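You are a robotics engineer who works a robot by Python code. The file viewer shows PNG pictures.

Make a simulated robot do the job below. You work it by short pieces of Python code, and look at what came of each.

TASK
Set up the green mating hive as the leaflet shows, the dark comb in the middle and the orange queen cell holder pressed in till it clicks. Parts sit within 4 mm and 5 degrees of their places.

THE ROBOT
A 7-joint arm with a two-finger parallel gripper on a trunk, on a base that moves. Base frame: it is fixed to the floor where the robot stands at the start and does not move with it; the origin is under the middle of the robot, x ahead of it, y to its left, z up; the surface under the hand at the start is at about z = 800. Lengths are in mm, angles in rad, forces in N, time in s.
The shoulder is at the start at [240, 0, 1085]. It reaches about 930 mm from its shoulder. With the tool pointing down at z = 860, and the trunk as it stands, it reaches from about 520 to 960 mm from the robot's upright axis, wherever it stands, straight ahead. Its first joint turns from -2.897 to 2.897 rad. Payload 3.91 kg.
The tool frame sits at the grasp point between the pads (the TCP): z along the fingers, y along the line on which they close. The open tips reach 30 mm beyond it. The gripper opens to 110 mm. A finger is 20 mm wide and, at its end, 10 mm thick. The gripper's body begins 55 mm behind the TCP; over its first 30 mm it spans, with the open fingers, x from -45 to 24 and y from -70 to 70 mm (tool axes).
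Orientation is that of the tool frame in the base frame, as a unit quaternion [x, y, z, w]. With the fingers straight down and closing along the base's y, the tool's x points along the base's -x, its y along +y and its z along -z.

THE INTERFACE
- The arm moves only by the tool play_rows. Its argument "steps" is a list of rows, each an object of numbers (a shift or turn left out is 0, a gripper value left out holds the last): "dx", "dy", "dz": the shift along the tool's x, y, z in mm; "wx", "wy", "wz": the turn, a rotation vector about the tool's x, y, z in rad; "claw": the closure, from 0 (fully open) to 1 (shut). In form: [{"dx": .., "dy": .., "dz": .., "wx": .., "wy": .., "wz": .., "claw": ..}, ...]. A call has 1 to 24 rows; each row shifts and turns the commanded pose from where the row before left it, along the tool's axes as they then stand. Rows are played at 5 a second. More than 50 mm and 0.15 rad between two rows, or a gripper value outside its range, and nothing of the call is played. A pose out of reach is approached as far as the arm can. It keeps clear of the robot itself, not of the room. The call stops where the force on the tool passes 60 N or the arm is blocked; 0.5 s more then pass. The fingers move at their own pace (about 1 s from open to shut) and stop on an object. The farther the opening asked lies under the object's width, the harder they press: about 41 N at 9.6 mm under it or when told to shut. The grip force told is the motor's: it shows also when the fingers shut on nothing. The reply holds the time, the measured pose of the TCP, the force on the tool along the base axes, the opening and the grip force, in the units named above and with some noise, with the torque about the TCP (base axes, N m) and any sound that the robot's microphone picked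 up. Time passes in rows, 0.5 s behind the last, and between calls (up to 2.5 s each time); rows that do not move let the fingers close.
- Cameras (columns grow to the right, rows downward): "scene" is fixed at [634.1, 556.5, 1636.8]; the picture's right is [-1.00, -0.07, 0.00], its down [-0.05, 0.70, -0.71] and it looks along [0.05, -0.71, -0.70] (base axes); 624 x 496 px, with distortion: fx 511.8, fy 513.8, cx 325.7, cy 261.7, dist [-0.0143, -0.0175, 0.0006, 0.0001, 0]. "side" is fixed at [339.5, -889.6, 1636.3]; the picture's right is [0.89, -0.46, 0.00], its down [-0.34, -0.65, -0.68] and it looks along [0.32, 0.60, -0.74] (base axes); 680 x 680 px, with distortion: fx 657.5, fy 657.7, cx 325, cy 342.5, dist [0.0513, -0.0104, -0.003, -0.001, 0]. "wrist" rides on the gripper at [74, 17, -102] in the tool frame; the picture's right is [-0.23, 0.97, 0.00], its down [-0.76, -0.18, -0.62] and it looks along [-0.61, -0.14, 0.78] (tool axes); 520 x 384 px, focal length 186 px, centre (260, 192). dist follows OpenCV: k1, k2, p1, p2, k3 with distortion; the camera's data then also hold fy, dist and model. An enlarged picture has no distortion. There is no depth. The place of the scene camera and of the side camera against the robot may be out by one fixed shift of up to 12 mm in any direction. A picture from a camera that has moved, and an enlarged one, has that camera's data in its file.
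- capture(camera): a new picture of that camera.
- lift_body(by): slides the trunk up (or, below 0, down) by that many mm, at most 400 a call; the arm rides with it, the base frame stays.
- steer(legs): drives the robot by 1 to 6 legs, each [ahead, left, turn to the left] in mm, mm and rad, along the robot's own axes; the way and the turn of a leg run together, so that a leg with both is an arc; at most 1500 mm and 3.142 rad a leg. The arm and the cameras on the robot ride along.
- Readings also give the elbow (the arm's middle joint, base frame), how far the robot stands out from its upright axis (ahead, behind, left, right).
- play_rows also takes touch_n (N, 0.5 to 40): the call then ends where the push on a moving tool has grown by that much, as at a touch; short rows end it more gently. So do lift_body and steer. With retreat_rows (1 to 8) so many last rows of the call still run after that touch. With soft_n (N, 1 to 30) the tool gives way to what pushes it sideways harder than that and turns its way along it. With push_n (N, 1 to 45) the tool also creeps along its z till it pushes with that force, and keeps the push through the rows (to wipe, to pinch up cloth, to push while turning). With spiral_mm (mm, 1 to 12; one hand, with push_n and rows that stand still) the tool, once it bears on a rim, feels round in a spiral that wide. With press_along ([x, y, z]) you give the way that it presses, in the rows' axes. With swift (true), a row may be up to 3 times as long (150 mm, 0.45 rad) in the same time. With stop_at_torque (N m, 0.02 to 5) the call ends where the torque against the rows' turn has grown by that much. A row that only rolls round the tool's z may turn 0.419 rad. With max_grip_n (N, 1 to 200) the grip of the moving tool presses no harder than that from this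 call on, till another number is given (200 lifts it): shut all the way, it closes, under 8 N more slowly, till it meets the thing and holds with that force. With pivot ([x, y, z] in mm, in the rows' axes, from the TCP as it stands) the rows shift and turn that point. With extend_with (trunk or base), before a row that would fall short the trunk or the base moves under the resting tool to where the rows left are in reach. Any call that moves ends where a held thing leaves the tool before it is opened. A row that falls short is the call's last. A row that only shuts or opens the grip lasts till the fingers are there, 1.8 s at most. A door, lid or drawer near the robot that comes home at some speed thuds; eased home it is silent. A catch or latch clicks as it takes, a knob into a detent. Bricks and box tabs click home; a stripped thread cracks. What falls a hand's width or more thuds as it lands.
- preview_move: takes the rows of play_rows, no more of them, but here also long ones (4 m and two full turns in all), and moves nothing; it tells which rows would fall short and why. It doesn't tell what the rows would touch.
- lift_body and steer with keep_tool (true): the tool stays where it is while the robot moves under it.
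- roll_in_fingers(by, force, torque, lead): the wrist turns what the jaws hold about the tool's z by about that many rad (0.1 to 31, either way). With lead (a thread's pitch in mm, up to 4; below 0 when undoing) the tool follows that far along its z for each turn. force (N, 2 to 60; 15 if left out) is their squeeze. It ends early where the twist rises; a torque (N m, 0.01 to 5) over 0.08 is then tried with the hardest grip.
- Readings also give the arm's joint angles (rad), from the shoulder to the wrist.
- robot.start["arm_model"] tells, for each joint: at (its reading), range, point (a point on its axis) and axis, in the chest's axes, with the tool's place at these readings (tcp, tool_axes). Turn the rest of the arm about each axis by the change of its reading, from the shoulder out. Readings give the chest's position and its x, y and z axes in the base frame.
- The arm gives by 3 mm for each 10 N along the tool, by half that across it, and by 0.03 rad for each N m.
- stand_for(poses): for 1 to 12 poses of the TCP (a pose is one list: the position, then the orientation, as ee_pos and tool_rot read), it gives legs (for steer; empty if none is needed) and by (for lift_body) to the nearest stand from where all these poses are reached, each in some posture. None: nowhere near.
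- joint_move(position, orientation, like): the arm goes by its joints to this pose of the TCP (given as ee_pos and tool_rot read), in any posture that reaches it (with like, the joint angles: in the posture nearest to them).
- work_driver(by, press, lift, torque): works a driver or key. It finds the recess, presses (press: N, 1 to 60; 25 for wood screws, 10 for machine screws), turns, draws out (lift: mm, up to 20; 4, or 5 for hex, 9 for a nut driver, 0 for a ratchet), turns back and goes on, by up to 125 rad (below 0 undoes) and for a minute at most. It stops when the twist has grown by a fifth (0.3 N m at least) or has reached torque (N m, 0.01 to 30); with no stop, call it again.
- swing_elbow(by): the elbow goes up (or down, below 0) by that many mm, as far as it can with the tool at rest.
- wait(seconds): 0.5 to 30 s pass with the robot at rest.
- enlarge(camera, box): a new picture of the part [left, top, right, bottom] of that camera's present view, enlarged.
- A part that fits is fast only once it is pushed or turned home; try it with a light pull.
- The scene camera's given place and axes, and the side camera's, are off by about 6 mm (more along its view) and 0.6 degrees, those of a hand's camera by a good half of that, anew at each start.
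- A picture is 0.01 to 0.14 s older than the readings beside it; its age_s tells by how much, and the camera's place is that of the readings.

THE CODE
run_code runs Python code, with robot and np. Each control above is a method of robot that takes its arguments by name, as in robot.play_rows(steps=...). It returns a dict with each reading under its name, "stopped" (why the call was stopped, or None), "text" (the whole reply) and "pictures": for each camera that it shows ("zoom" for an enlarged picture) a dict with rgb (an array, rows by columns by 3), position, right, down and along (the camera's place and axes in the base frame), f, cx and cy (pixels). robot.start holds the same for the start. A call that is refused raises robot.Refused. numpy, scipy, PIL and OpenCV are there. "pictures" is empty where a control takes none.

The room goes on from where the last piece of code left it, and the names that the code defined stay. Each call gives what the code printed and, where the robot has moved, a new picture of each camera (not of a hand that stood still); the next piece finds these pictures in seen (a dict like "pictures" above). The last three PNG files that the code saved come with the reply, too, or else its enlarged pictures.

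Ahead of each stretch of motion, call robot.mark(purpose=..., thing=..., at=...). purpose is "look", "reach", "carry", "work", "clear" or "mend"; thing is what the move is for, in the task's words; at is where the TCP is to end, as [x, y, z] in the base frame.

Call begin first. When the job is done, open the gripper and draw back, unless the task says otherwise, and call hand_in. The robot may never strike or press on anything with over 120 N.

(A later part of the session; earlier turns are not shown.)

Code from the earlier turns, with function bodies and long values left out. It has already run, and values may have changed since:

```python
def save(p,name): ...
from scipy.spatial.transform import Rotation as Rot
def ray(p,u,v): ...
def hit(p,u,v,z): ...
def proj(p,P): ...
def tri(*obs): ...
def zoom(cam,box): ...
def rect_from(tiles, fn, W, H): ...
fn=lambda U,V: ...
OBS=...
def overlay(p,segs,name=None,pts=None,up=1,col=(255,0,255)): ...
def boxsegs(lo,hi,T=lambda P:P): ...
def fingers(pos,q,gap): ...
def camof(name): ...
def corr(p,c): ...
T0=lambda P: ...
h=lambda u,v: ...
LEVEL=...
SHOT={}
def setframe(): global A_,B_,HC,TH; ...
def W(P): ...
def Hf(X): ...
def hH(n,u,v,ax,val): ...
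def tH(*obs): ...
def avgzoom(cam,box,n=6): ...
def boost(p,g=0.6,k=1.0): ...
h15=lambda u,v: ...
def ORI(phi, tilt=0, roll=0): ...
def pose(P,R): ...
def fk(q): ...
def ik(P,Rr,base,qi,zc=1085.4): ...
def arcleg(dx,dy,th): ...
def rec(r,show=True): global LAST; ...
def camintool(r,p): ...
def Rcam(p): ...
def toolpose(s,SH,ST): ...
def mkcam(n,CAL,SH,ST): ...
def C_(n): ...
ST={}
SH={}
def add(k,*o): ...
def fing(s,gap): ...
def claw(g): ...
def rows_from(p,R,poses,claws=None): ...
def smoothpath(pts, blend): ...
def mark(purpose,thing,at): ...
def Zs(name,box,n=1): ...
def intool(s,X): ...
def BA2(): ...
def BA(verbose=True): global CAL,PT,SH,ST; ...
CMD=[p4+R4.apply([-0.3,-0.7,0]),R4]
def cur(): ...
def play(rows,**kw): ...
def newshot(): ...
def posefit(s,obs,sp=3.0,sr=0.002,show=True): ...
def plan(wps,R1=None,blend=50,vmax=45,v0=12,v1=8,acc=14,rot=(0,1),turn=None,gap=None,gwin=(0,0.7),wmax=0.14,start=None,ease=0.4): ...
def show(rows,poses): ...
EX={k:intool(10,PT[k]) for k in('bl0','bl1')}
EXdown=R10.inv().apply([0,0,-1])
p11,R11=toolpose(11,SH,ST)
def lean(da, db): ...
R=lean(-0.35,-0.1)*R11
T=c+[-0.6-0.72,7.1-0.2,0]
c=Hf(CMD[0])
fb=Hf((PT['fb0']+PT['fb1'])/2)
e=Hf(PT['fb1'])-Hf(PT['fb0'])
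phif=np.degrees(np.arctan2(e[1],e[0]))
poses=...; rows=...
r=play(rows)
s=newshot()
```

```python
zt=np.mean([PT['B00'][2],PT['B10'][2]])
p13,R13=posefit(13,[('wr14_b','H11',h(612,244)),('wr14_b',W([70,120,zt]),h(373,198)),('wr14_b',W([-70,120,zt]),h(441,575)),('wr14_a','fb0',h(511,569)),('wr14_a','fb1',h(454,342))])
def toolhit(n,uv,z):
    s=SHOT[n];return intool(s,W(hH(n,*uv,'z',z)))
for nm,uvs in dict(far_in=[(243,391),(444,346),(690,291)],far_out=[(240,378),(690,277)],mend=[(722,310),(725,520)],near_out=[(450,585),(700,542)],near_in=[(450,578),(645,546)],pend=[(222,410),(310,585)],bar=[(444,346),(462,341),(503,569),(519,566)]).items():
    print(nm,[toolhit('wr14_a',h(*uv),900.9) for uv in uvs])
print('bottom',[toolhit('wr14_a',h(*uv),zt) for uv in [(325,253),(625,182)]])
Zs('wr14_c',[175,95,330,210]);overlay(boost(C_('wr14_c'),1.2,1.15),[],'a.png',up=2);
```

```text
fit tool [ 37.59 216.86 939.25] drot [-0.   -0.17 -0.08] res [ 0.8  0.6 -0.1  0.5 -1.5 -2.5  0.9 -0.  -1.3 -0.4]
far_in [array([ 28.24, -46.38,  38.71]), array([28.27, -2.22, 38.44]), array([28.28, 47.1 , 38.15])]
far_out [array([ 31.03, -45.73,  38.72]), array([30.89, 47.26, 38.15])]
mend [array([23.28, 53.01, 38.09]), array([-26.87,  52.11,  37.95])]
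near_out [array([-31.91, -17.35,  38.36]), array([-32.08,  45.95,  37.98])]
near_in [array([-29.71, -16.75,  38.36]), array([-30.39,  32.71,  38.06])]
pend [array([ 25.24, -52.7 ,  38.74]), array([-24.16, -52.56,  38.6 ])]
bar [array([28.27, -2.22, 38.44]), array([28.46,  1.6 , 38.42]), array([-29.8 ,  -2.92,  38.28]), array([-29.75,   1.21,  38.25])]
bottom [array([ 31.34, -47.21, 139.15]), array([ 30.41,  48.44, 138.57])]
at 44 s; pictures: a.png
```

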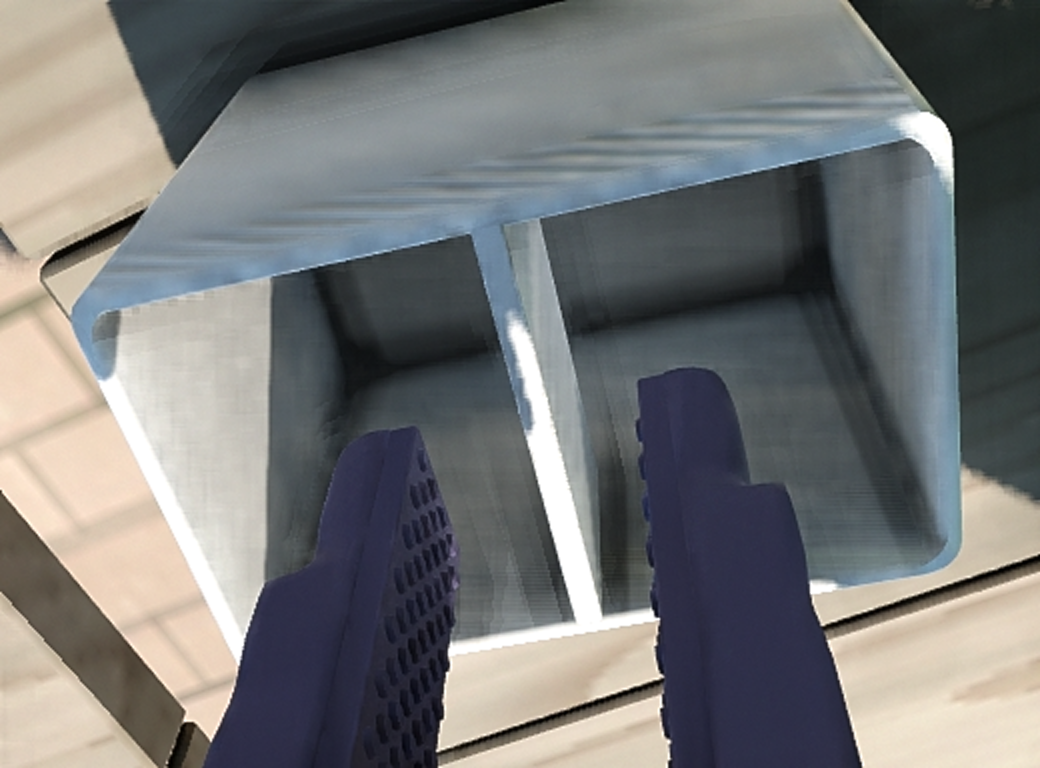

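```python
CMD[0]=p13.copy();CMD[1]=R13
T=Hf(p13+R13.apply([-0.6,-0.4,28.3]))
rows,poses=plan([T],v0=8,v1=4,acc=6)
r=play(rows+[dict(claw=1.0),{},{}],max_grip_n=35);s=newshot()
Zs('wr15_a',[130,40,400,240])
if 1.5<r['finger_gap']<5:
    c=Hf(CMD[0])
    rows,poses=plan([[c[0],c[1],1062],[-0.4,71.3,1062],[-0.4,71.3,1044]],ORI(270),blend=[32,14],v0=8,v1=5,acc=11,rot=(0.25,0.92),wmax=0.14,ease=0.3)
    show(rows,poses)
overlay(C_('wr15_a'),[],'a.png',up=2);
```

```text
t 46.1 H [ 37.98 221.05 911.1 ] phi 348.58 lean(a,b) deg [ 0.01 -0.11] F(abz) [-0.53  0.85 -0.5 ] gap 2.9 grip 40.4 stopped None
  cmd [ 37.19 217.53 910.95]
shot 14 cam-derived [ 36.95 221.47 909.84] ee [ 37.98 221.05 911.1 ] cmd [ 37.19 217.53 910.95] rot vs cmd (deg) [-0.07  0.14  0.09]
16 rows; max turn 0.132 every row is in reach
[[37, 218, 924, 349], [37, 218, 946, 349], [37, 218, 978, 349], [37, 218, 1004, 343], [37, 218, 1026, 336], [37, 215, 1044, 328], [34, 205, 1058, 321], [30, 189, 1062, 313], [26, 172, 1062, 305], [21, 156, 1062, 298], [17, 138, 1062, 290], [12, 120, 1062, 283], [7, 99, 1062, 275], [2, 80, 1061, 270], [0, 72, 1052, 270], [0, 71, 1044, 270]]
at 46 s; pictures: scene, wrist, side, a.png
```

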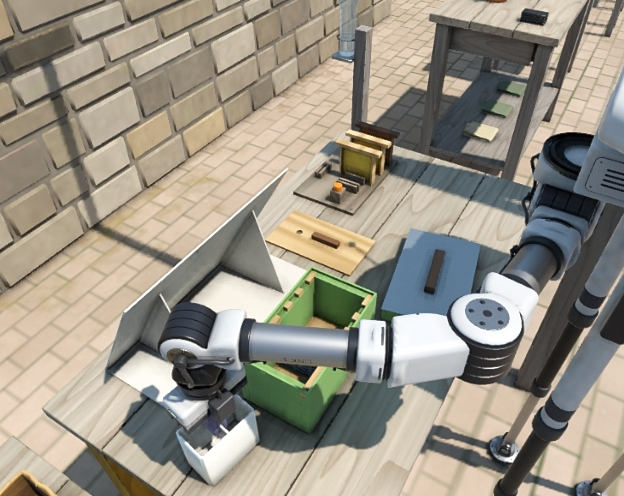

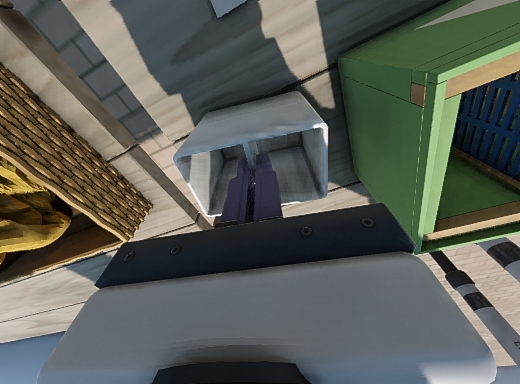

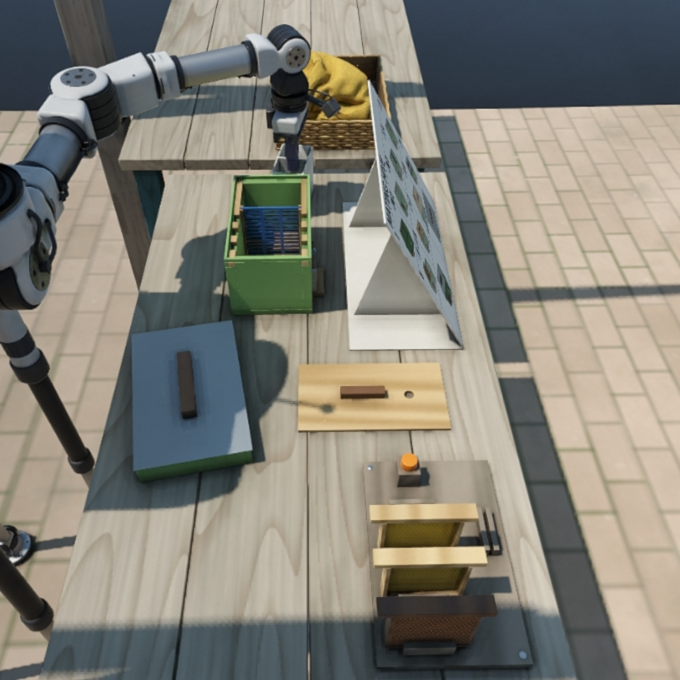

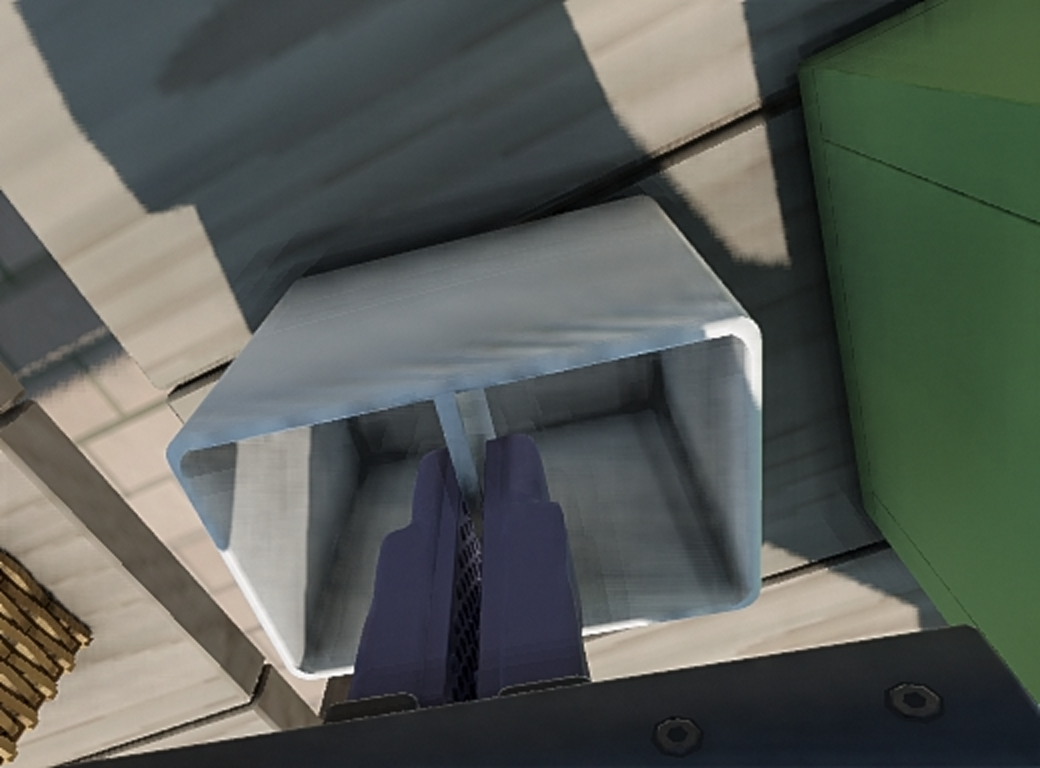

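```python
mark('carry','white feeder',[-0.4,71.3,921])
r=play(rows);s=newshot()
Zs('wr16_a',[110,0,410,240]);overlay(C_('wr16_a'),[],'a.png',pts=np.array(list(PT.values())),up=2)
Zs('si16_a',[215,115,328,228]);overlay(C_('si16_a'),[],'b.png',up=1.5)
Zs('sc16_a',[225,290,355,400]);overlay(C_('sc16_a'),[],'c.png',up=2);
```

```text
t 50.0 H [   1.47   75.01 1043.1 ] phi 269.79 lean(a,b) deg [ 0.26 -0.02] F(abz) [-0.4  -0.09  0.2 ] gap 2.9 grip 41.4 stopped None
  cmd [  -0.4   71.3 1044. ]
shot 15 cam-derived [  -0.1    75.12 1045.25] ee [   1.47   75.01 1043.1 ] cmd [  -0.4   71.3 1044. ] rot vs cmd (deg) [ 0.04  0.34 -0.25]
at 50 s; pictures: scene, wrist, side, a.png, b.png, c.png
```

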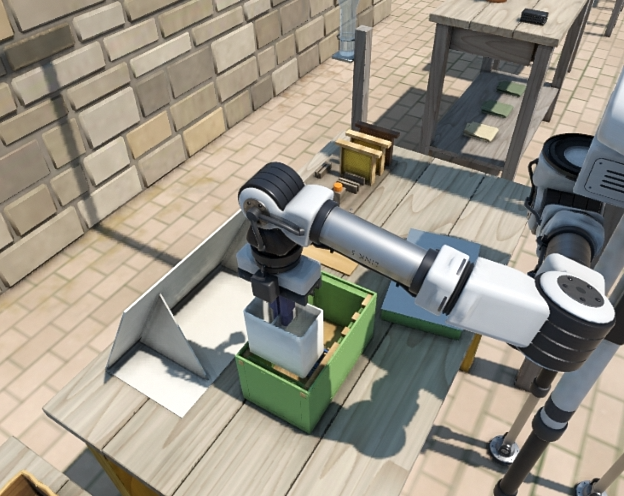

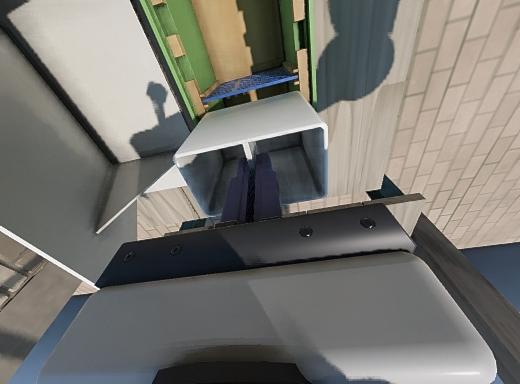

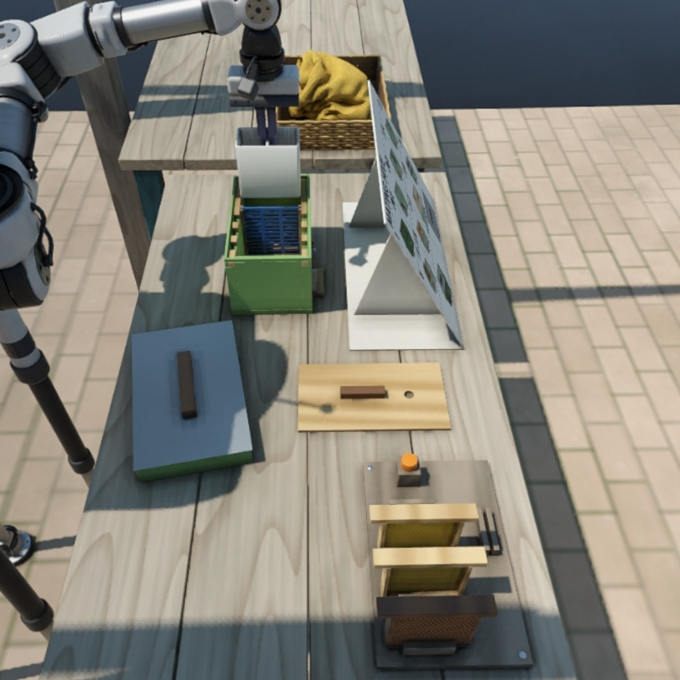

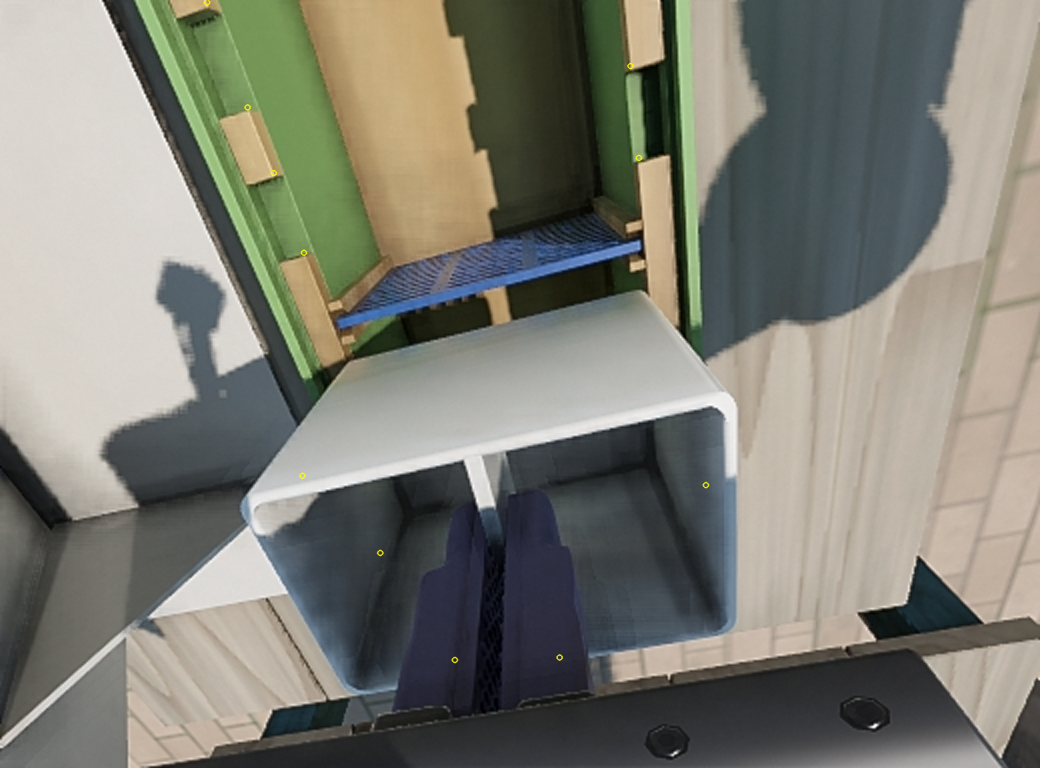

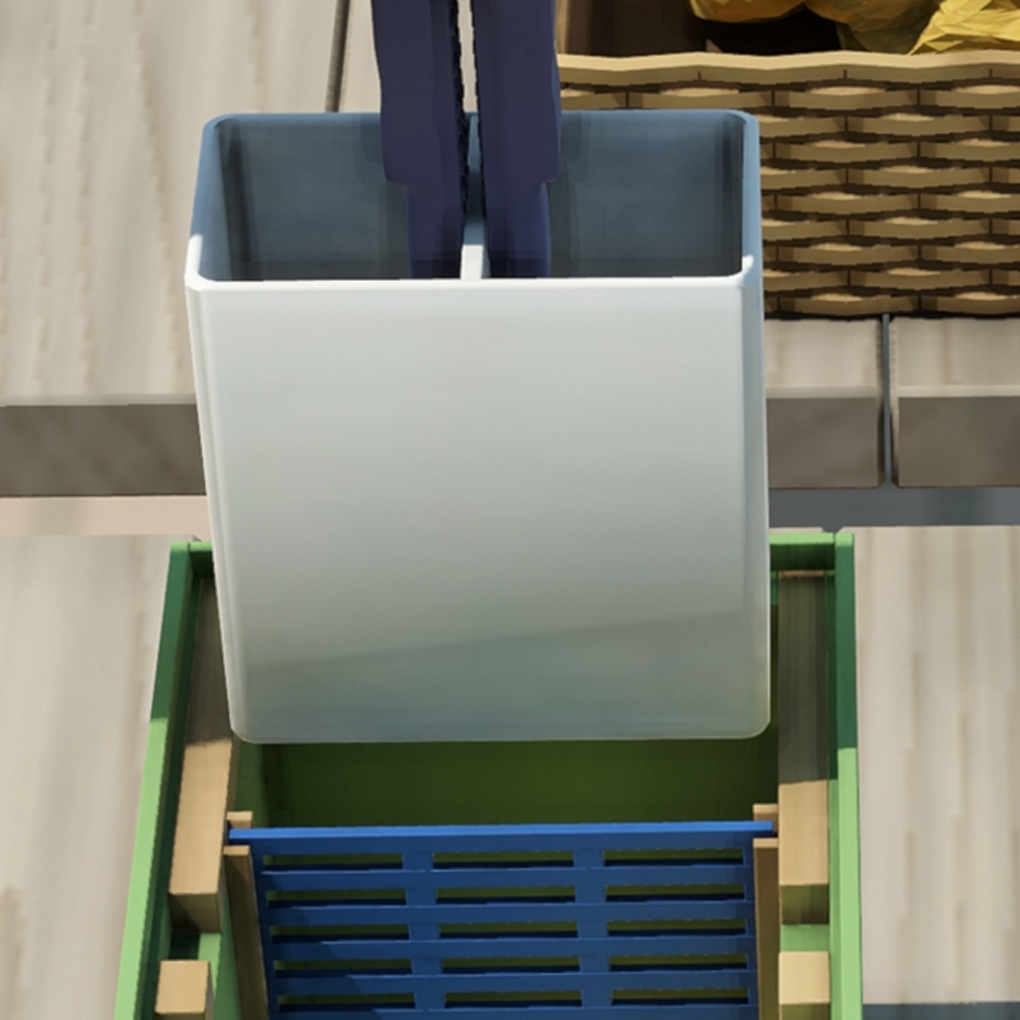

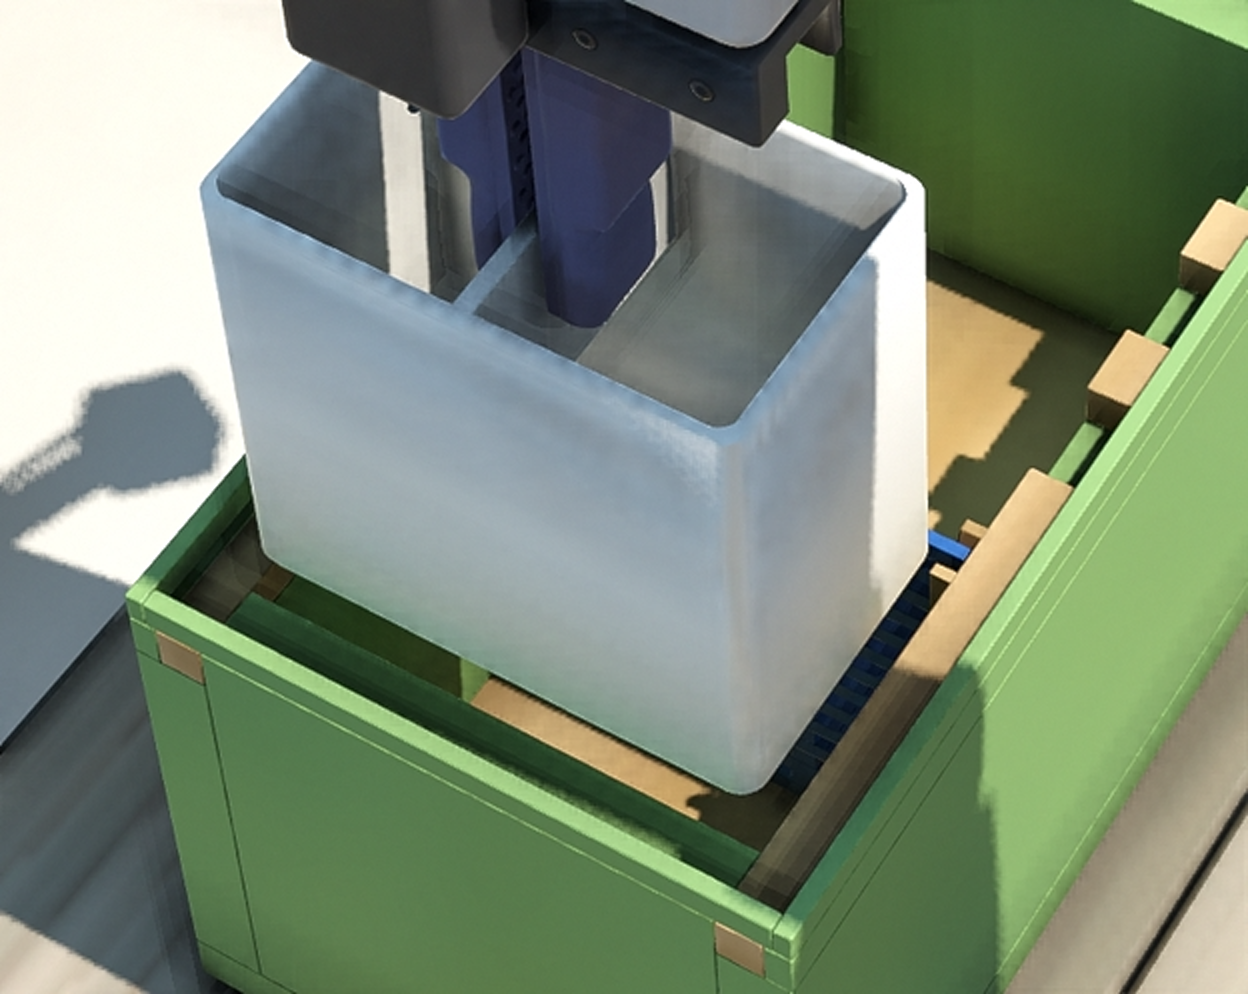

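```python
p15,R15=posefit(15,[('wr16_a',k,h(*uv)) for k,uv in dict(k1b=(208,6),k2a=(247,110),k2b=(274,176),k3=(305,256),n2b=(631,68),n3=(639,161)).items()])
def att(R):
    x=R.apply([1,0,0]);z=R.apply([0,0,1]);return 'phi %.2f lean a %.2f b %.2f'%(np.degrees(np.arctan2(x@B_,x@A_))%360,np.degrees(-z@A_),np.degrees(-z@B_))
print(att(R15))
def rrect(hx,hy,r,z):
    o=[]
    for cx,cy,a0 in((hx-r,hy-r,0),(-hx+r,hy-r,90),(-hx+r,-hy+r,180),(hx-r,-hy+r,270)):
        o+=[[cx+r*np.cos(t),cy+r*np.sin(t),z] for t in np.radians(np.linspace(a0,a0+90,6))]
    return np.array(o+[o[0]])
fs=[p15+R15.apply(rrect(31.5,52.5,5,z)) for z in(10,110.6)]
print('bottom centre',Hf(p15+R15.apply([0,0,110.6])))
overlay(C_('wr16_a'),fs,'a.png',up=2);overlay(C_('si16_a'),fs,'b.png',up=1.5);overlay(C_('sc16_a'),fs,'c.png',up=2)
print('end wall',hH('si_in',519,88,'z',921.4),hH('si_in',166,94,'z',921.4),hH('wr6_r',*h(681,396),'z',921.4))
```

```text
fit tool [   0.42   73.01 1043.53] drot [ 0.   -0.   -0.03] res [-0.2 -0.1  0.5  0.2  0.  -0.1 -0.4 -0.4 -0.1  0.4  0.1 -0.2]
phi 269.72 lean a 0.32 b 0.12
bottom centre [ -0.2   72.79 932.93]
end wall [ 54.27 103.79 921.4 ] [-54.65 103.27 921.4 ] [ 54.08 104.52 921.4 ]
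at 50 s; pictures: a.png, b.png, c.png
```

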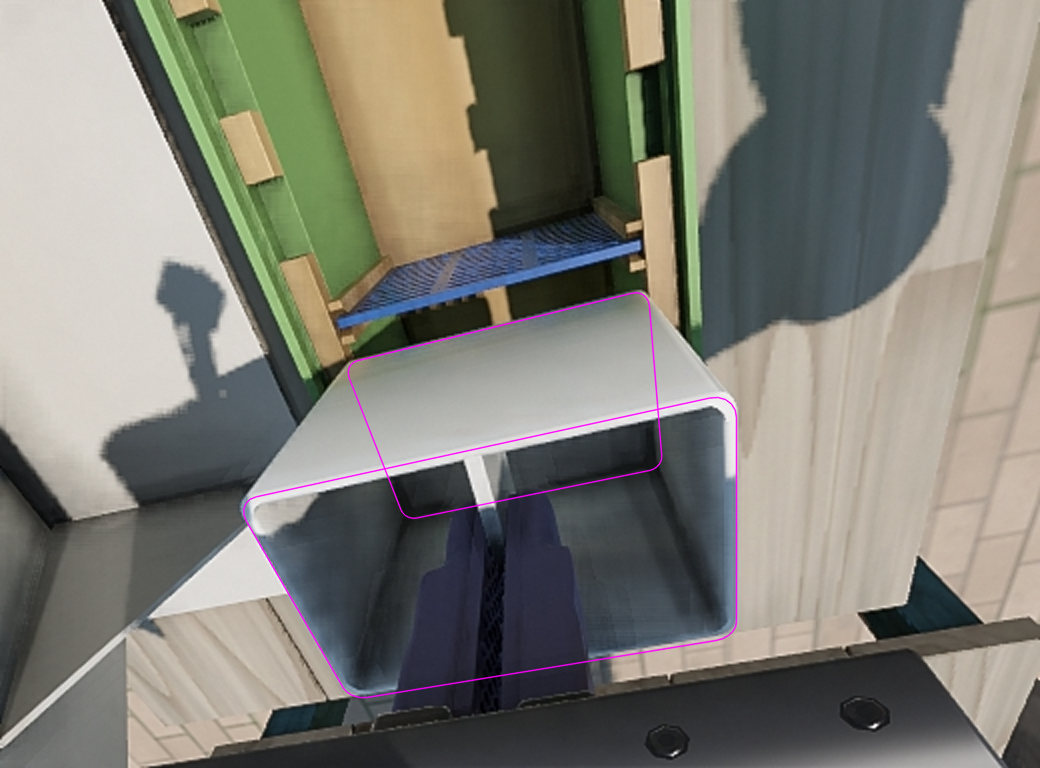

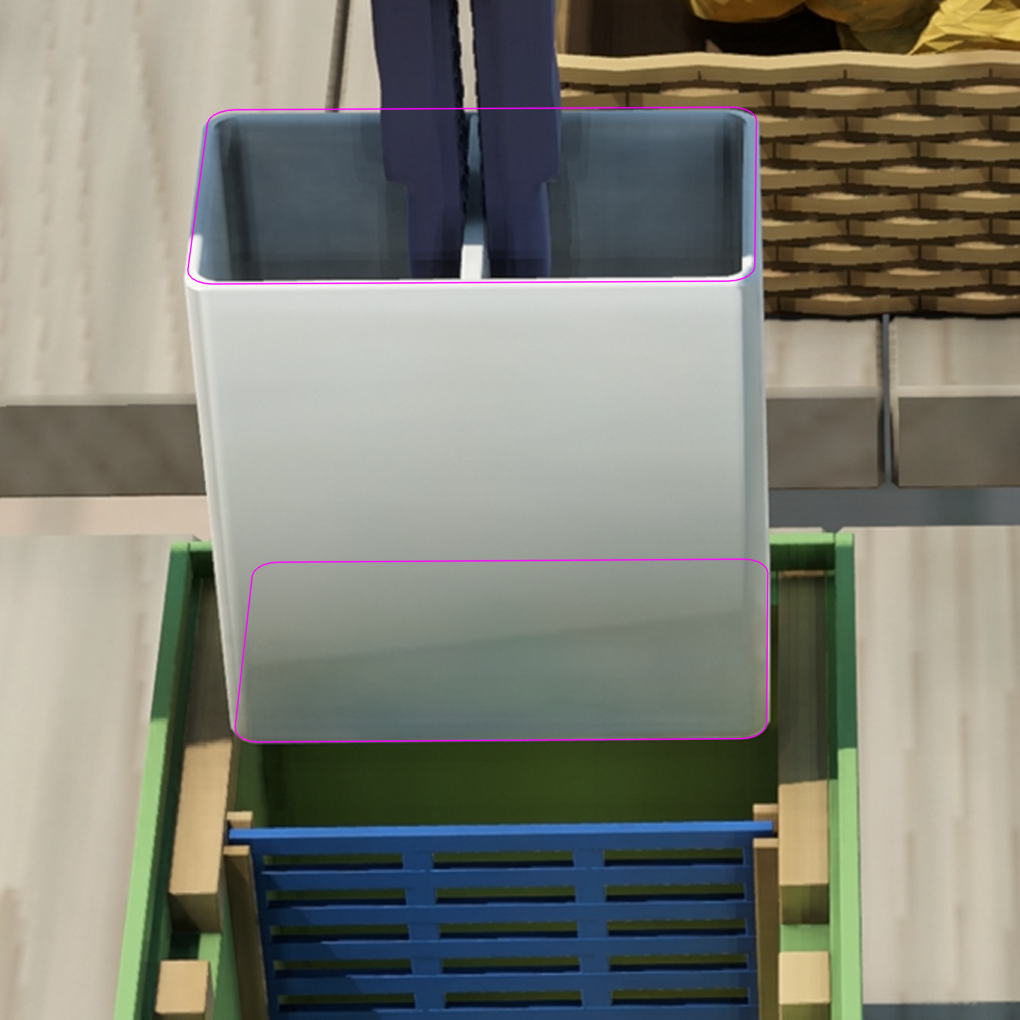

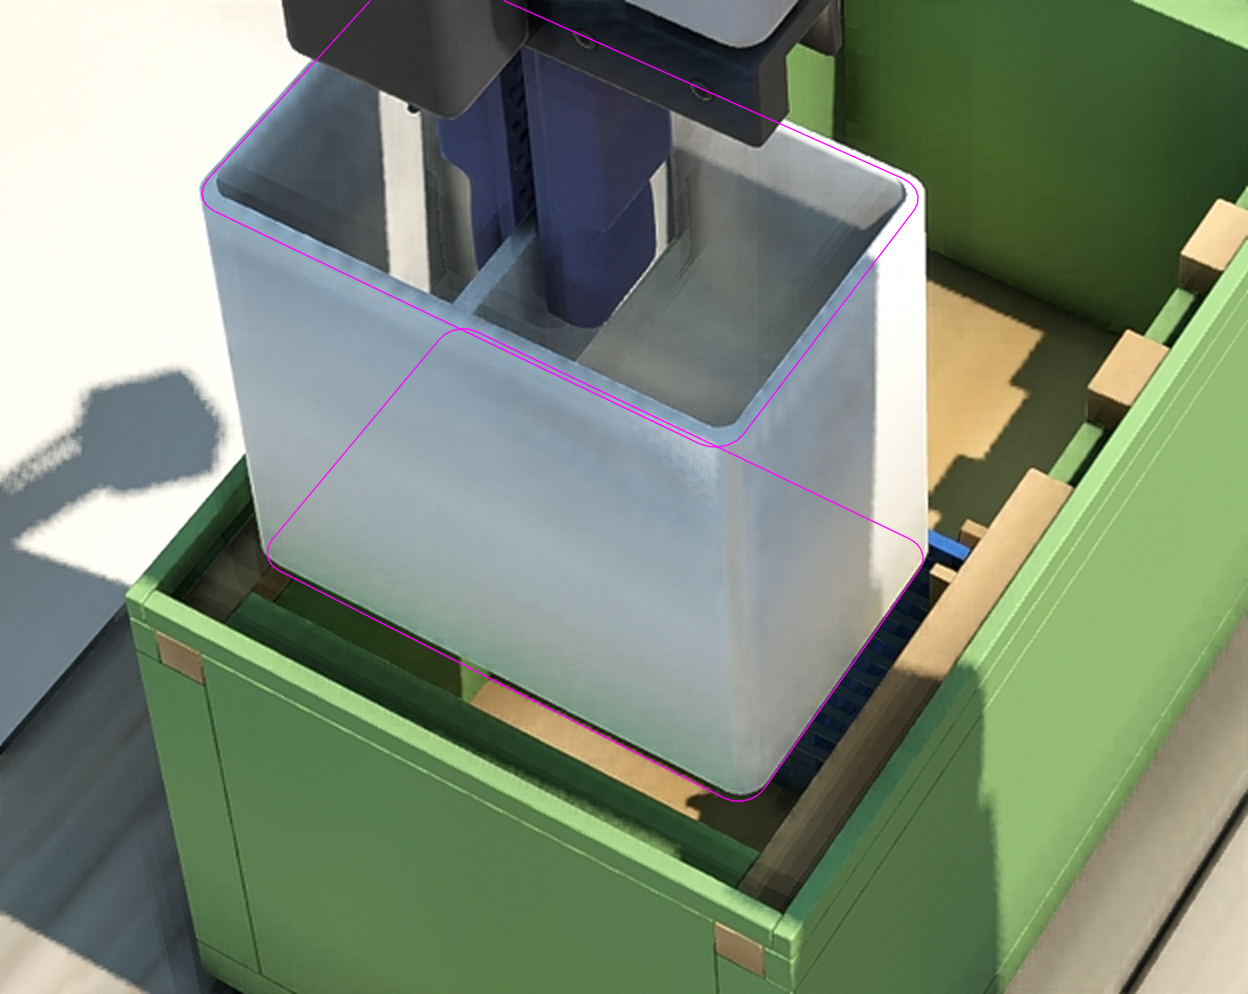

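```python
CMD[0]=p15.copy();CMD[1]=R15;c=Hf(p15)
R=ORI(270);T=np.array([-0.35,71.2,c[2]])
rows=rows_from(*cur(),[(W(T+[0,0,-3]),R)]+[(W(T+[0,0,-z]),R) for z in(8,13,18,26,40,55,70,85,100,112,117,120,122,124,126)])
r=play(rows,touch_n=5);s=newshot()
Zs('wr17_a',[110,0,410,240]);overlay(C_('wr17_a'),[],'a.png',up=2)
Zs('sc17_a',[225,290,355,400]);overlay(C_('sc17_a'),[],'c.png',up=2);
```

```text
t 56.0 H [ -0.82  74.45 922.7 ] phi 270.30 lean(a,b) deg [-0.02 -0.26] F(abz) [-0.22  0.    0.7 ] gap 2.9 grip 41.2 stopped stopped in row 16: the force on the tool changed by as much as was asked; the commanded pose now lies on the row's line, as far along as the tool got
clock: 56.0
ee_pos: [730.3, 65.5, 922.7]
tool_rot: [-0.532, 0.847, 0.001, 0.002]
ft_force: [-0.2, 0.1, 0.7]
torque: [-0.03, 0.04, 0.01]
finger_gap: 2.9
finger_force: 41.2
joint angles: [-1.805, 1.662, 1.538, 1.794, 1.478, 1.581, 1.564]
elbow: [391.9, 191.4, 1119.0]
joints allow a turn about the tool's z of: [1.396, -4.538]
trunk travel left (down, up): [-602.0, 81.0]
robot x, y, heading: [62.1, -36.5, -0.468]
stands out: [607.0, 340.0, 446.0, 340.0]
chest position: [184.2, -102.2, 1086.9]
chest axes: [[0.8925, -0.451, 0.0001], [0.451, 0.8925, 0.0001], [-0.0001, 0.0, 1.0]]
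stopped in row 16: the force on the tool changed by as much as was asked; the commanded pose now lies on the row's line, as far along as the tool got
  cmd [ -0.82  74.45 922.7 ]
shot 16 cam-derived [ -2.78  75.27 923.25] ee [ -0.82  74.45 922.7 ] cmd [ -0.82  74.45 922.7 ] rot vs cmd (deg) [-0.23 -0.06  0.03]
at 56 s; pictures: scene, wrist, side, a.png, c.png
```

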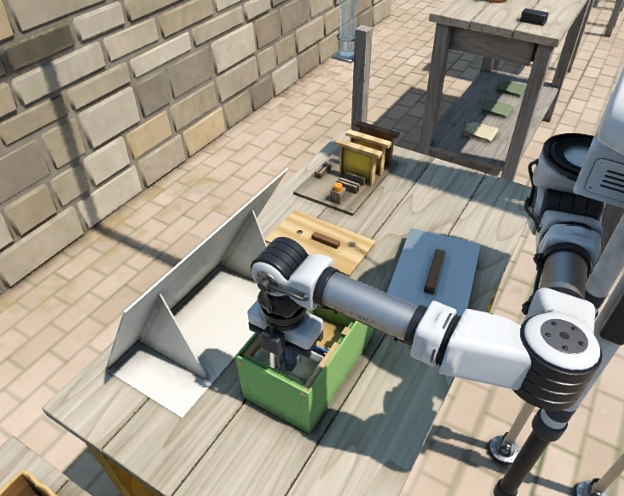

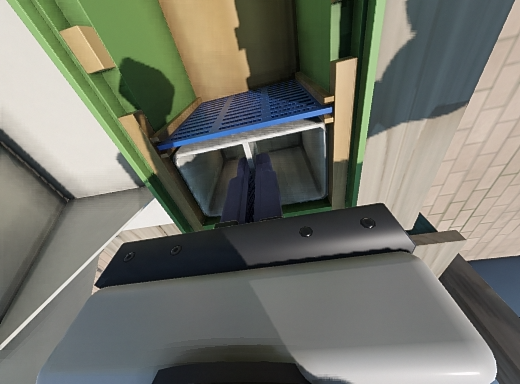

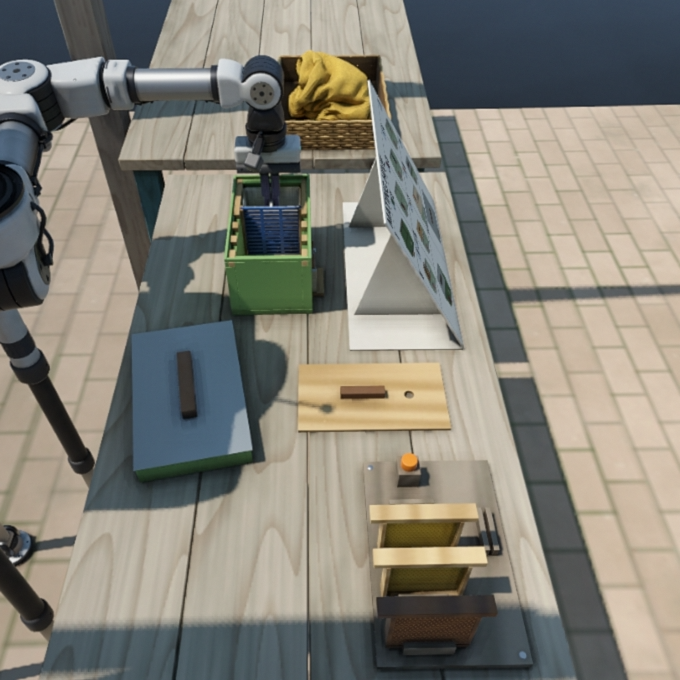

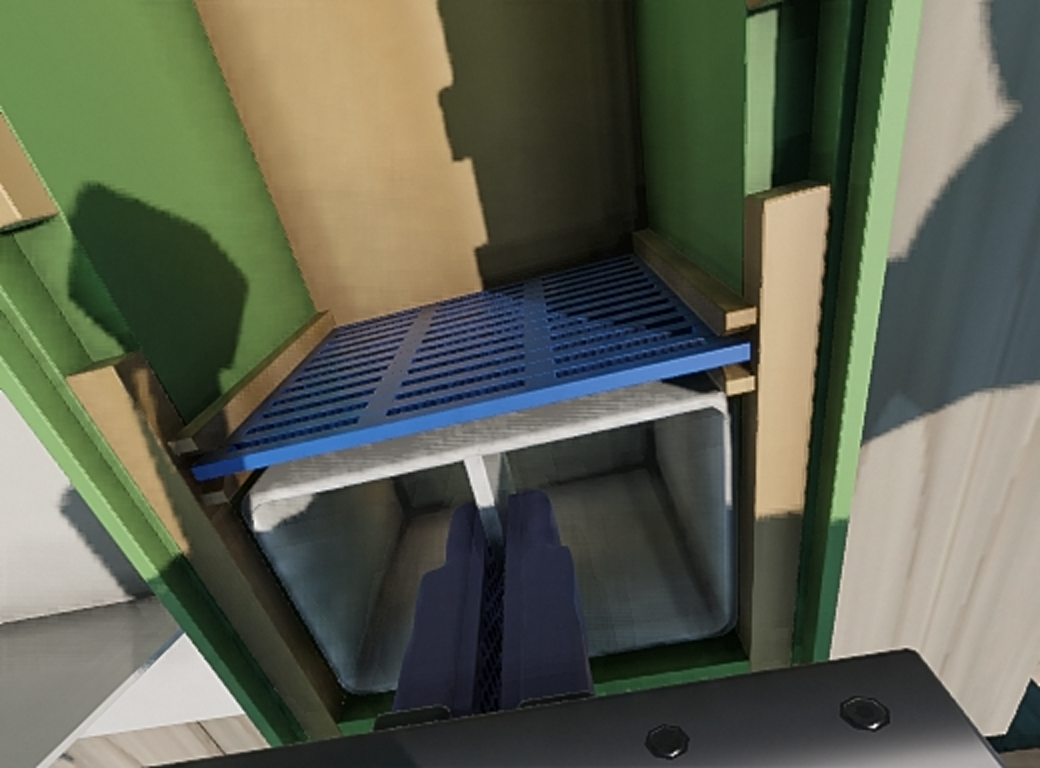

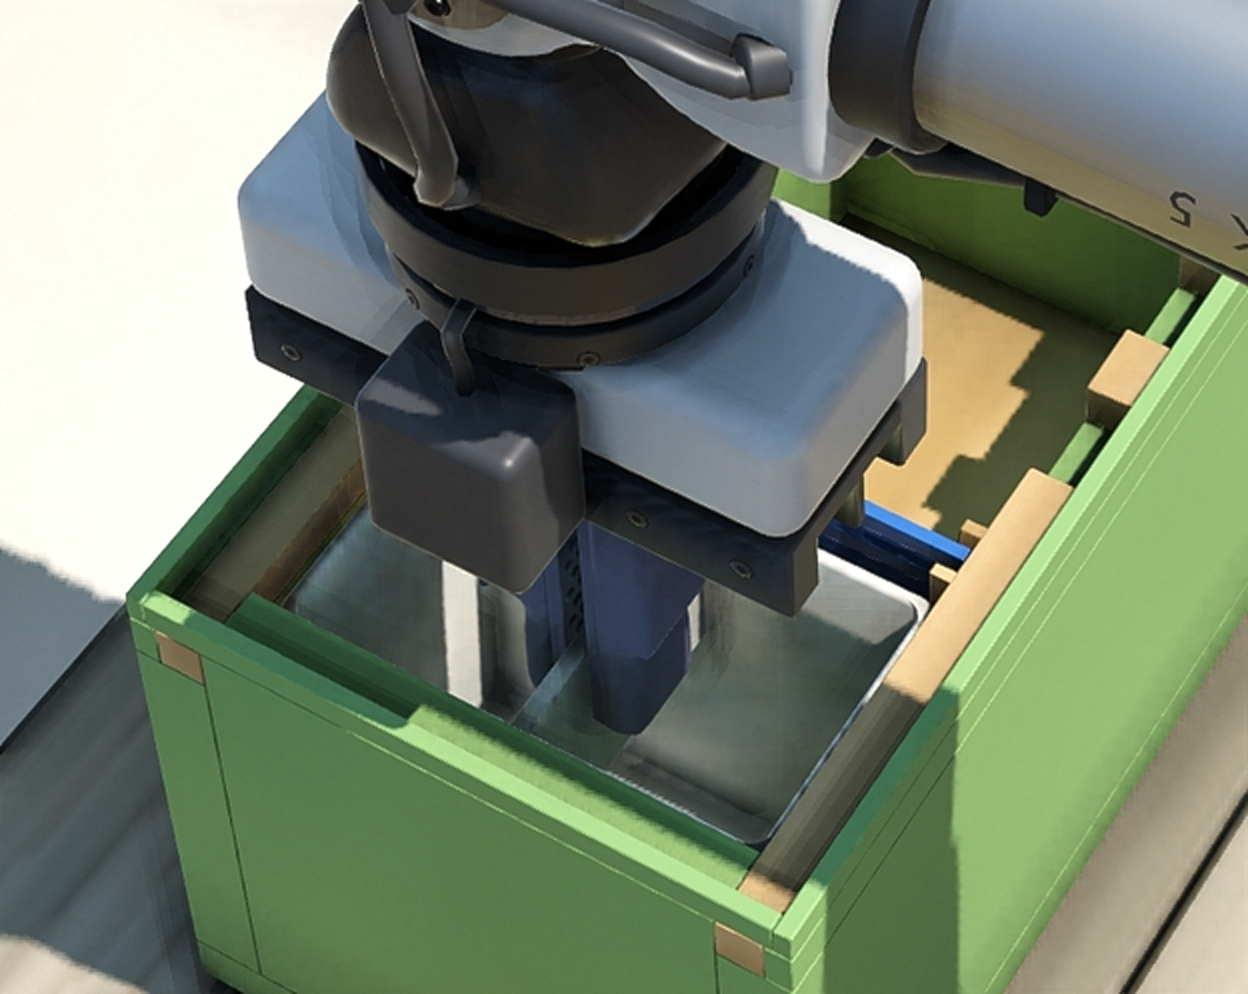

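```python
CMD[0]=W(T+[0,0,-121.5]);CMD[1]=R;c=Hf(CMD[0])
f1=Hf(np.mean([PT[k] for k in('f1p','f1m','f1pn','f1mn')],0));f2=Hf(np.mean([PT[k] for k in('f2p','f2m','f2pn','f2mn')],0));print(f1,f2)
mark('clear','white feeder',[c[0],c[1],975])
r=play([dict(claw=claw(30))])
off=np.array([1.5,-4.5,1.5])
hov=f1+[0,0,39]+off
rows,poses=plan([[c[0],c[1],990],[15,-270,995],[hov[0],hov[1],995],hov],ORI(359.7),blend=[28,100,35],v0=10,v1=6,acc=13,rot=(0.2,0.92),vmax=48)
show(rows,poses)
mark('reach','pale comb frame',f1+[0,0,18])
r=play(rows);s=newshot()
Zs('wr18_a',[120,20,420,240]);overlay(C_('wr18_a'),fing(s,r['finger_gap']),'a.png',pts=np.array(list(PT.values())),up=2);
```

```text
[ 197.93 -568.13  910.98] [ 197.49 -622.69  911.12]
t 56.8 H [ -0.82  74.45 922.6 ] phi 270.30 lean(a,b) deg [-0.02 -0.26] F(abz) [ 0.48 -1.21 -0.9 ] gap 30.0 grip 0.1 stopped None
  cmd [ -0.35  71.2  922.03]
21 rows; max turn 0.135 every row is in reach
[[0, 71, 938, 270], [0, 71, 966, 270], [1, 44, 990, 270], [3, -2, 991, 270], [5, -49, 992, 272], [7, -95, 992, 278], [9, -142, 993, 285], [12, -188, 994, 293], [18, -230, 994, 300], [28, -270, 995, 308], [42, -308, 995, 316], [60, -344, 995, 323], [82, -379, 995, 331], [104, -417, 995, 339], [128, -456, 995, 346], [152, -495, 995, 353], [172, -528, 995, 358], [189, -555, 993, 360], [198, -570, 977, 360], [199, -573, 961, 360], [199, -573, 951, 360]]
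t 61.4 H [ 201.89 -570.19  952.9 ] phi 359.91 lean(a,b) deg [-0.09 -0.14] F(abz) [ 0.23  0.67 -0.5 ] gap 30.0 grip 0.1 stopped None
  cmd [ 199.43 -572.63  951.48]
shot 17 cam-derived [ 199.37 -570.08  951.68] ee [ 201.89 -570.19  952.9 ] cmd [ 199.43 -572.63  951.48] rot vs cmd (deg) [ 0.01 -0.13  0.2 ]
at 61 s; pictures: scene, wrist, side, a.png
```

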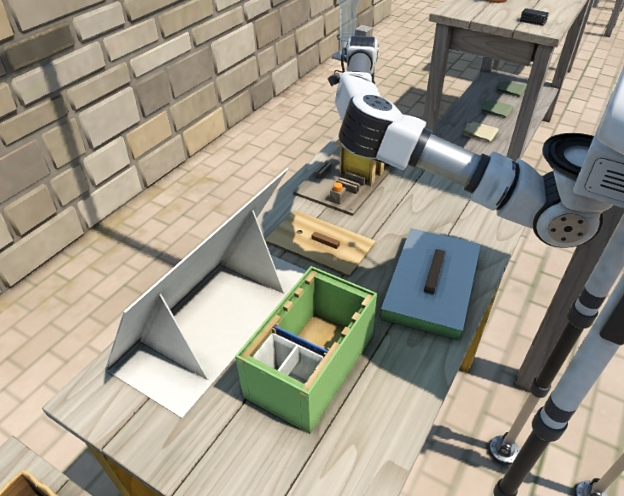

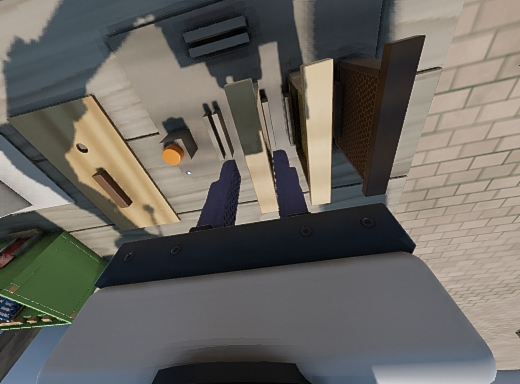

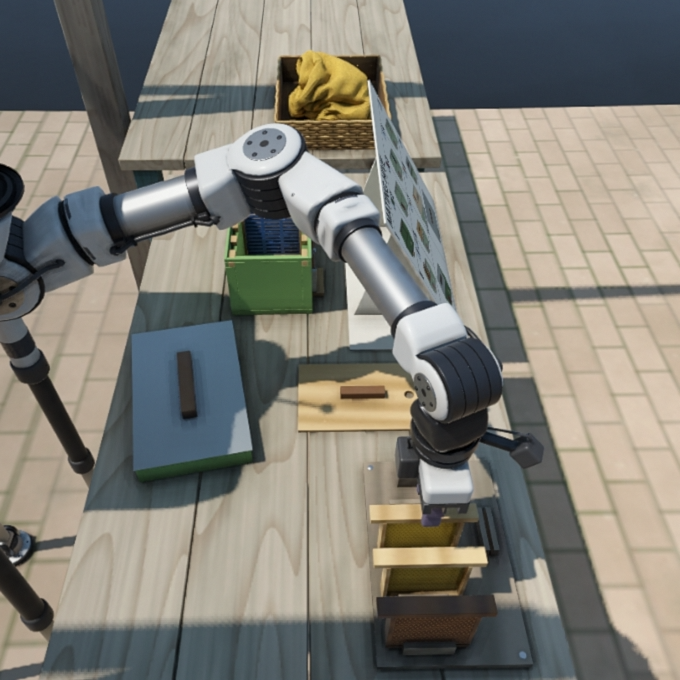

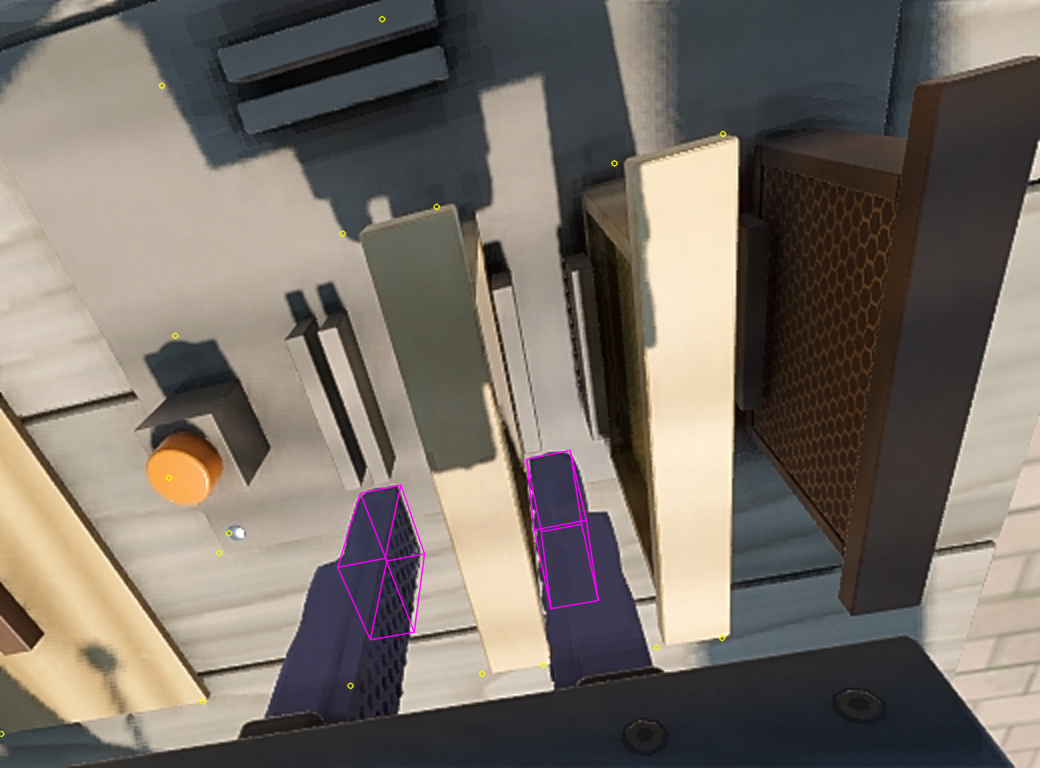

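```python
p17,R17=posefit(17,[('wr18_a',k,h(*uv)) for k,uv in dict(f1p=(361,236),f1m=(457,209),f1pn=(491,673),f2p=(635,166),f2m=(739,137),f2pn=(667,646),f2mn=(730,636),org=(180,476),screw=(236,533)).items()])
print(att(R17))
for k in('f1p','f1m','f1pn','f1mn'): print(k,Hf(PT[k]),intool(17,PT[k]))
print('dark',[hH('wr18_a',*h(*uv),'z',911.0) for uv in[(934,86),(853,615),(920,604)]],[hH('si_rack2',*p,'z',911.0) for p in [(47,351),(514,341),(529,412),(49,422)]])
e=Hf(PT['f1p'])+Hf(PT['f1m'])-Hf(PT['f1pn'])-Hf(PT['f1mn']);phi=np.degrees(np.arctan2(e[1],e[0]));print(phi)
CMD[0]=p17.copy();CMD[1]=R17
T=f1+[0,0,17]
rows,poses=plan([T+[0,0,15],T],ORI(360+phi),blend=6,v0=6,v1=4,acc=6,rot=(0,0.6))
r=play(rows+[dict(claw=1.0),{},{}],max_grip_n=30);s=newshot()
Zs('wr19_a',[120,20,420,240]);overlay(C_('wr19_a'),[],'a.png',pts=np.array(list(PT.values())),up=2);
```

```text
fit tool [ 201.56 -567.57  953.  ] drot [-0.03  0.04  0.11] res [ 0.3 -0.5 -0.9 -0.1  0.8 -0.3 -1.4  0.1  0.6  0.2 -0.3  0.1  0.7  0.4 -0.   0.6  0.4 -0.4]
phi 0.01 lean a -0.09 b -0.02
f1p [ 261.2  -558.68  911.09] [59.58 -8.87 42.  ]
f1m [ 261.48 -578.17  910.87] [59.85 10.63 42.22]
f1pn [ 134.81 -558.07  911.03] [-66.81  -9.5   41.87]
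f1mn [ 134.25 -577.58  910.91] [-67.38  10.01  41.98]
dark [array([ 261.07, -666.35,  911.  ]), array([ 134.64, -667.67,  911.  ]), array([ 134.75, -686.31,  911.  ])] [array([ 134.31, -667.59,  911.  ]), array([ 260.66, -668.12,  911.  ]), array([ 260.87, -687.1 ,  911.  ]), array([ 133.35, -686.44,  911.  ])]
-0.2701461775699463
t 63.8 H [ 199.08 -570.12  927.8 ] phi 359.80 lean(a,b) deg [-0.11 -0.03] F(abz) [ 0.31 -0.63  0.3 ] gap 19.1 grip 24.6 stopped None
  cmd [ 197.93 -568.13  927.98]
shot 18 cam-derived [ 197.12 -569.72  928.01] ee [ 199.08 -570.12  927.8 ] cmd [ 197.93 -568.13  927.98] rot vs cmd (deg) [-0.02 -0.07  0.11]
at 64 s; pictures: scene, wrist, side, a.png
```

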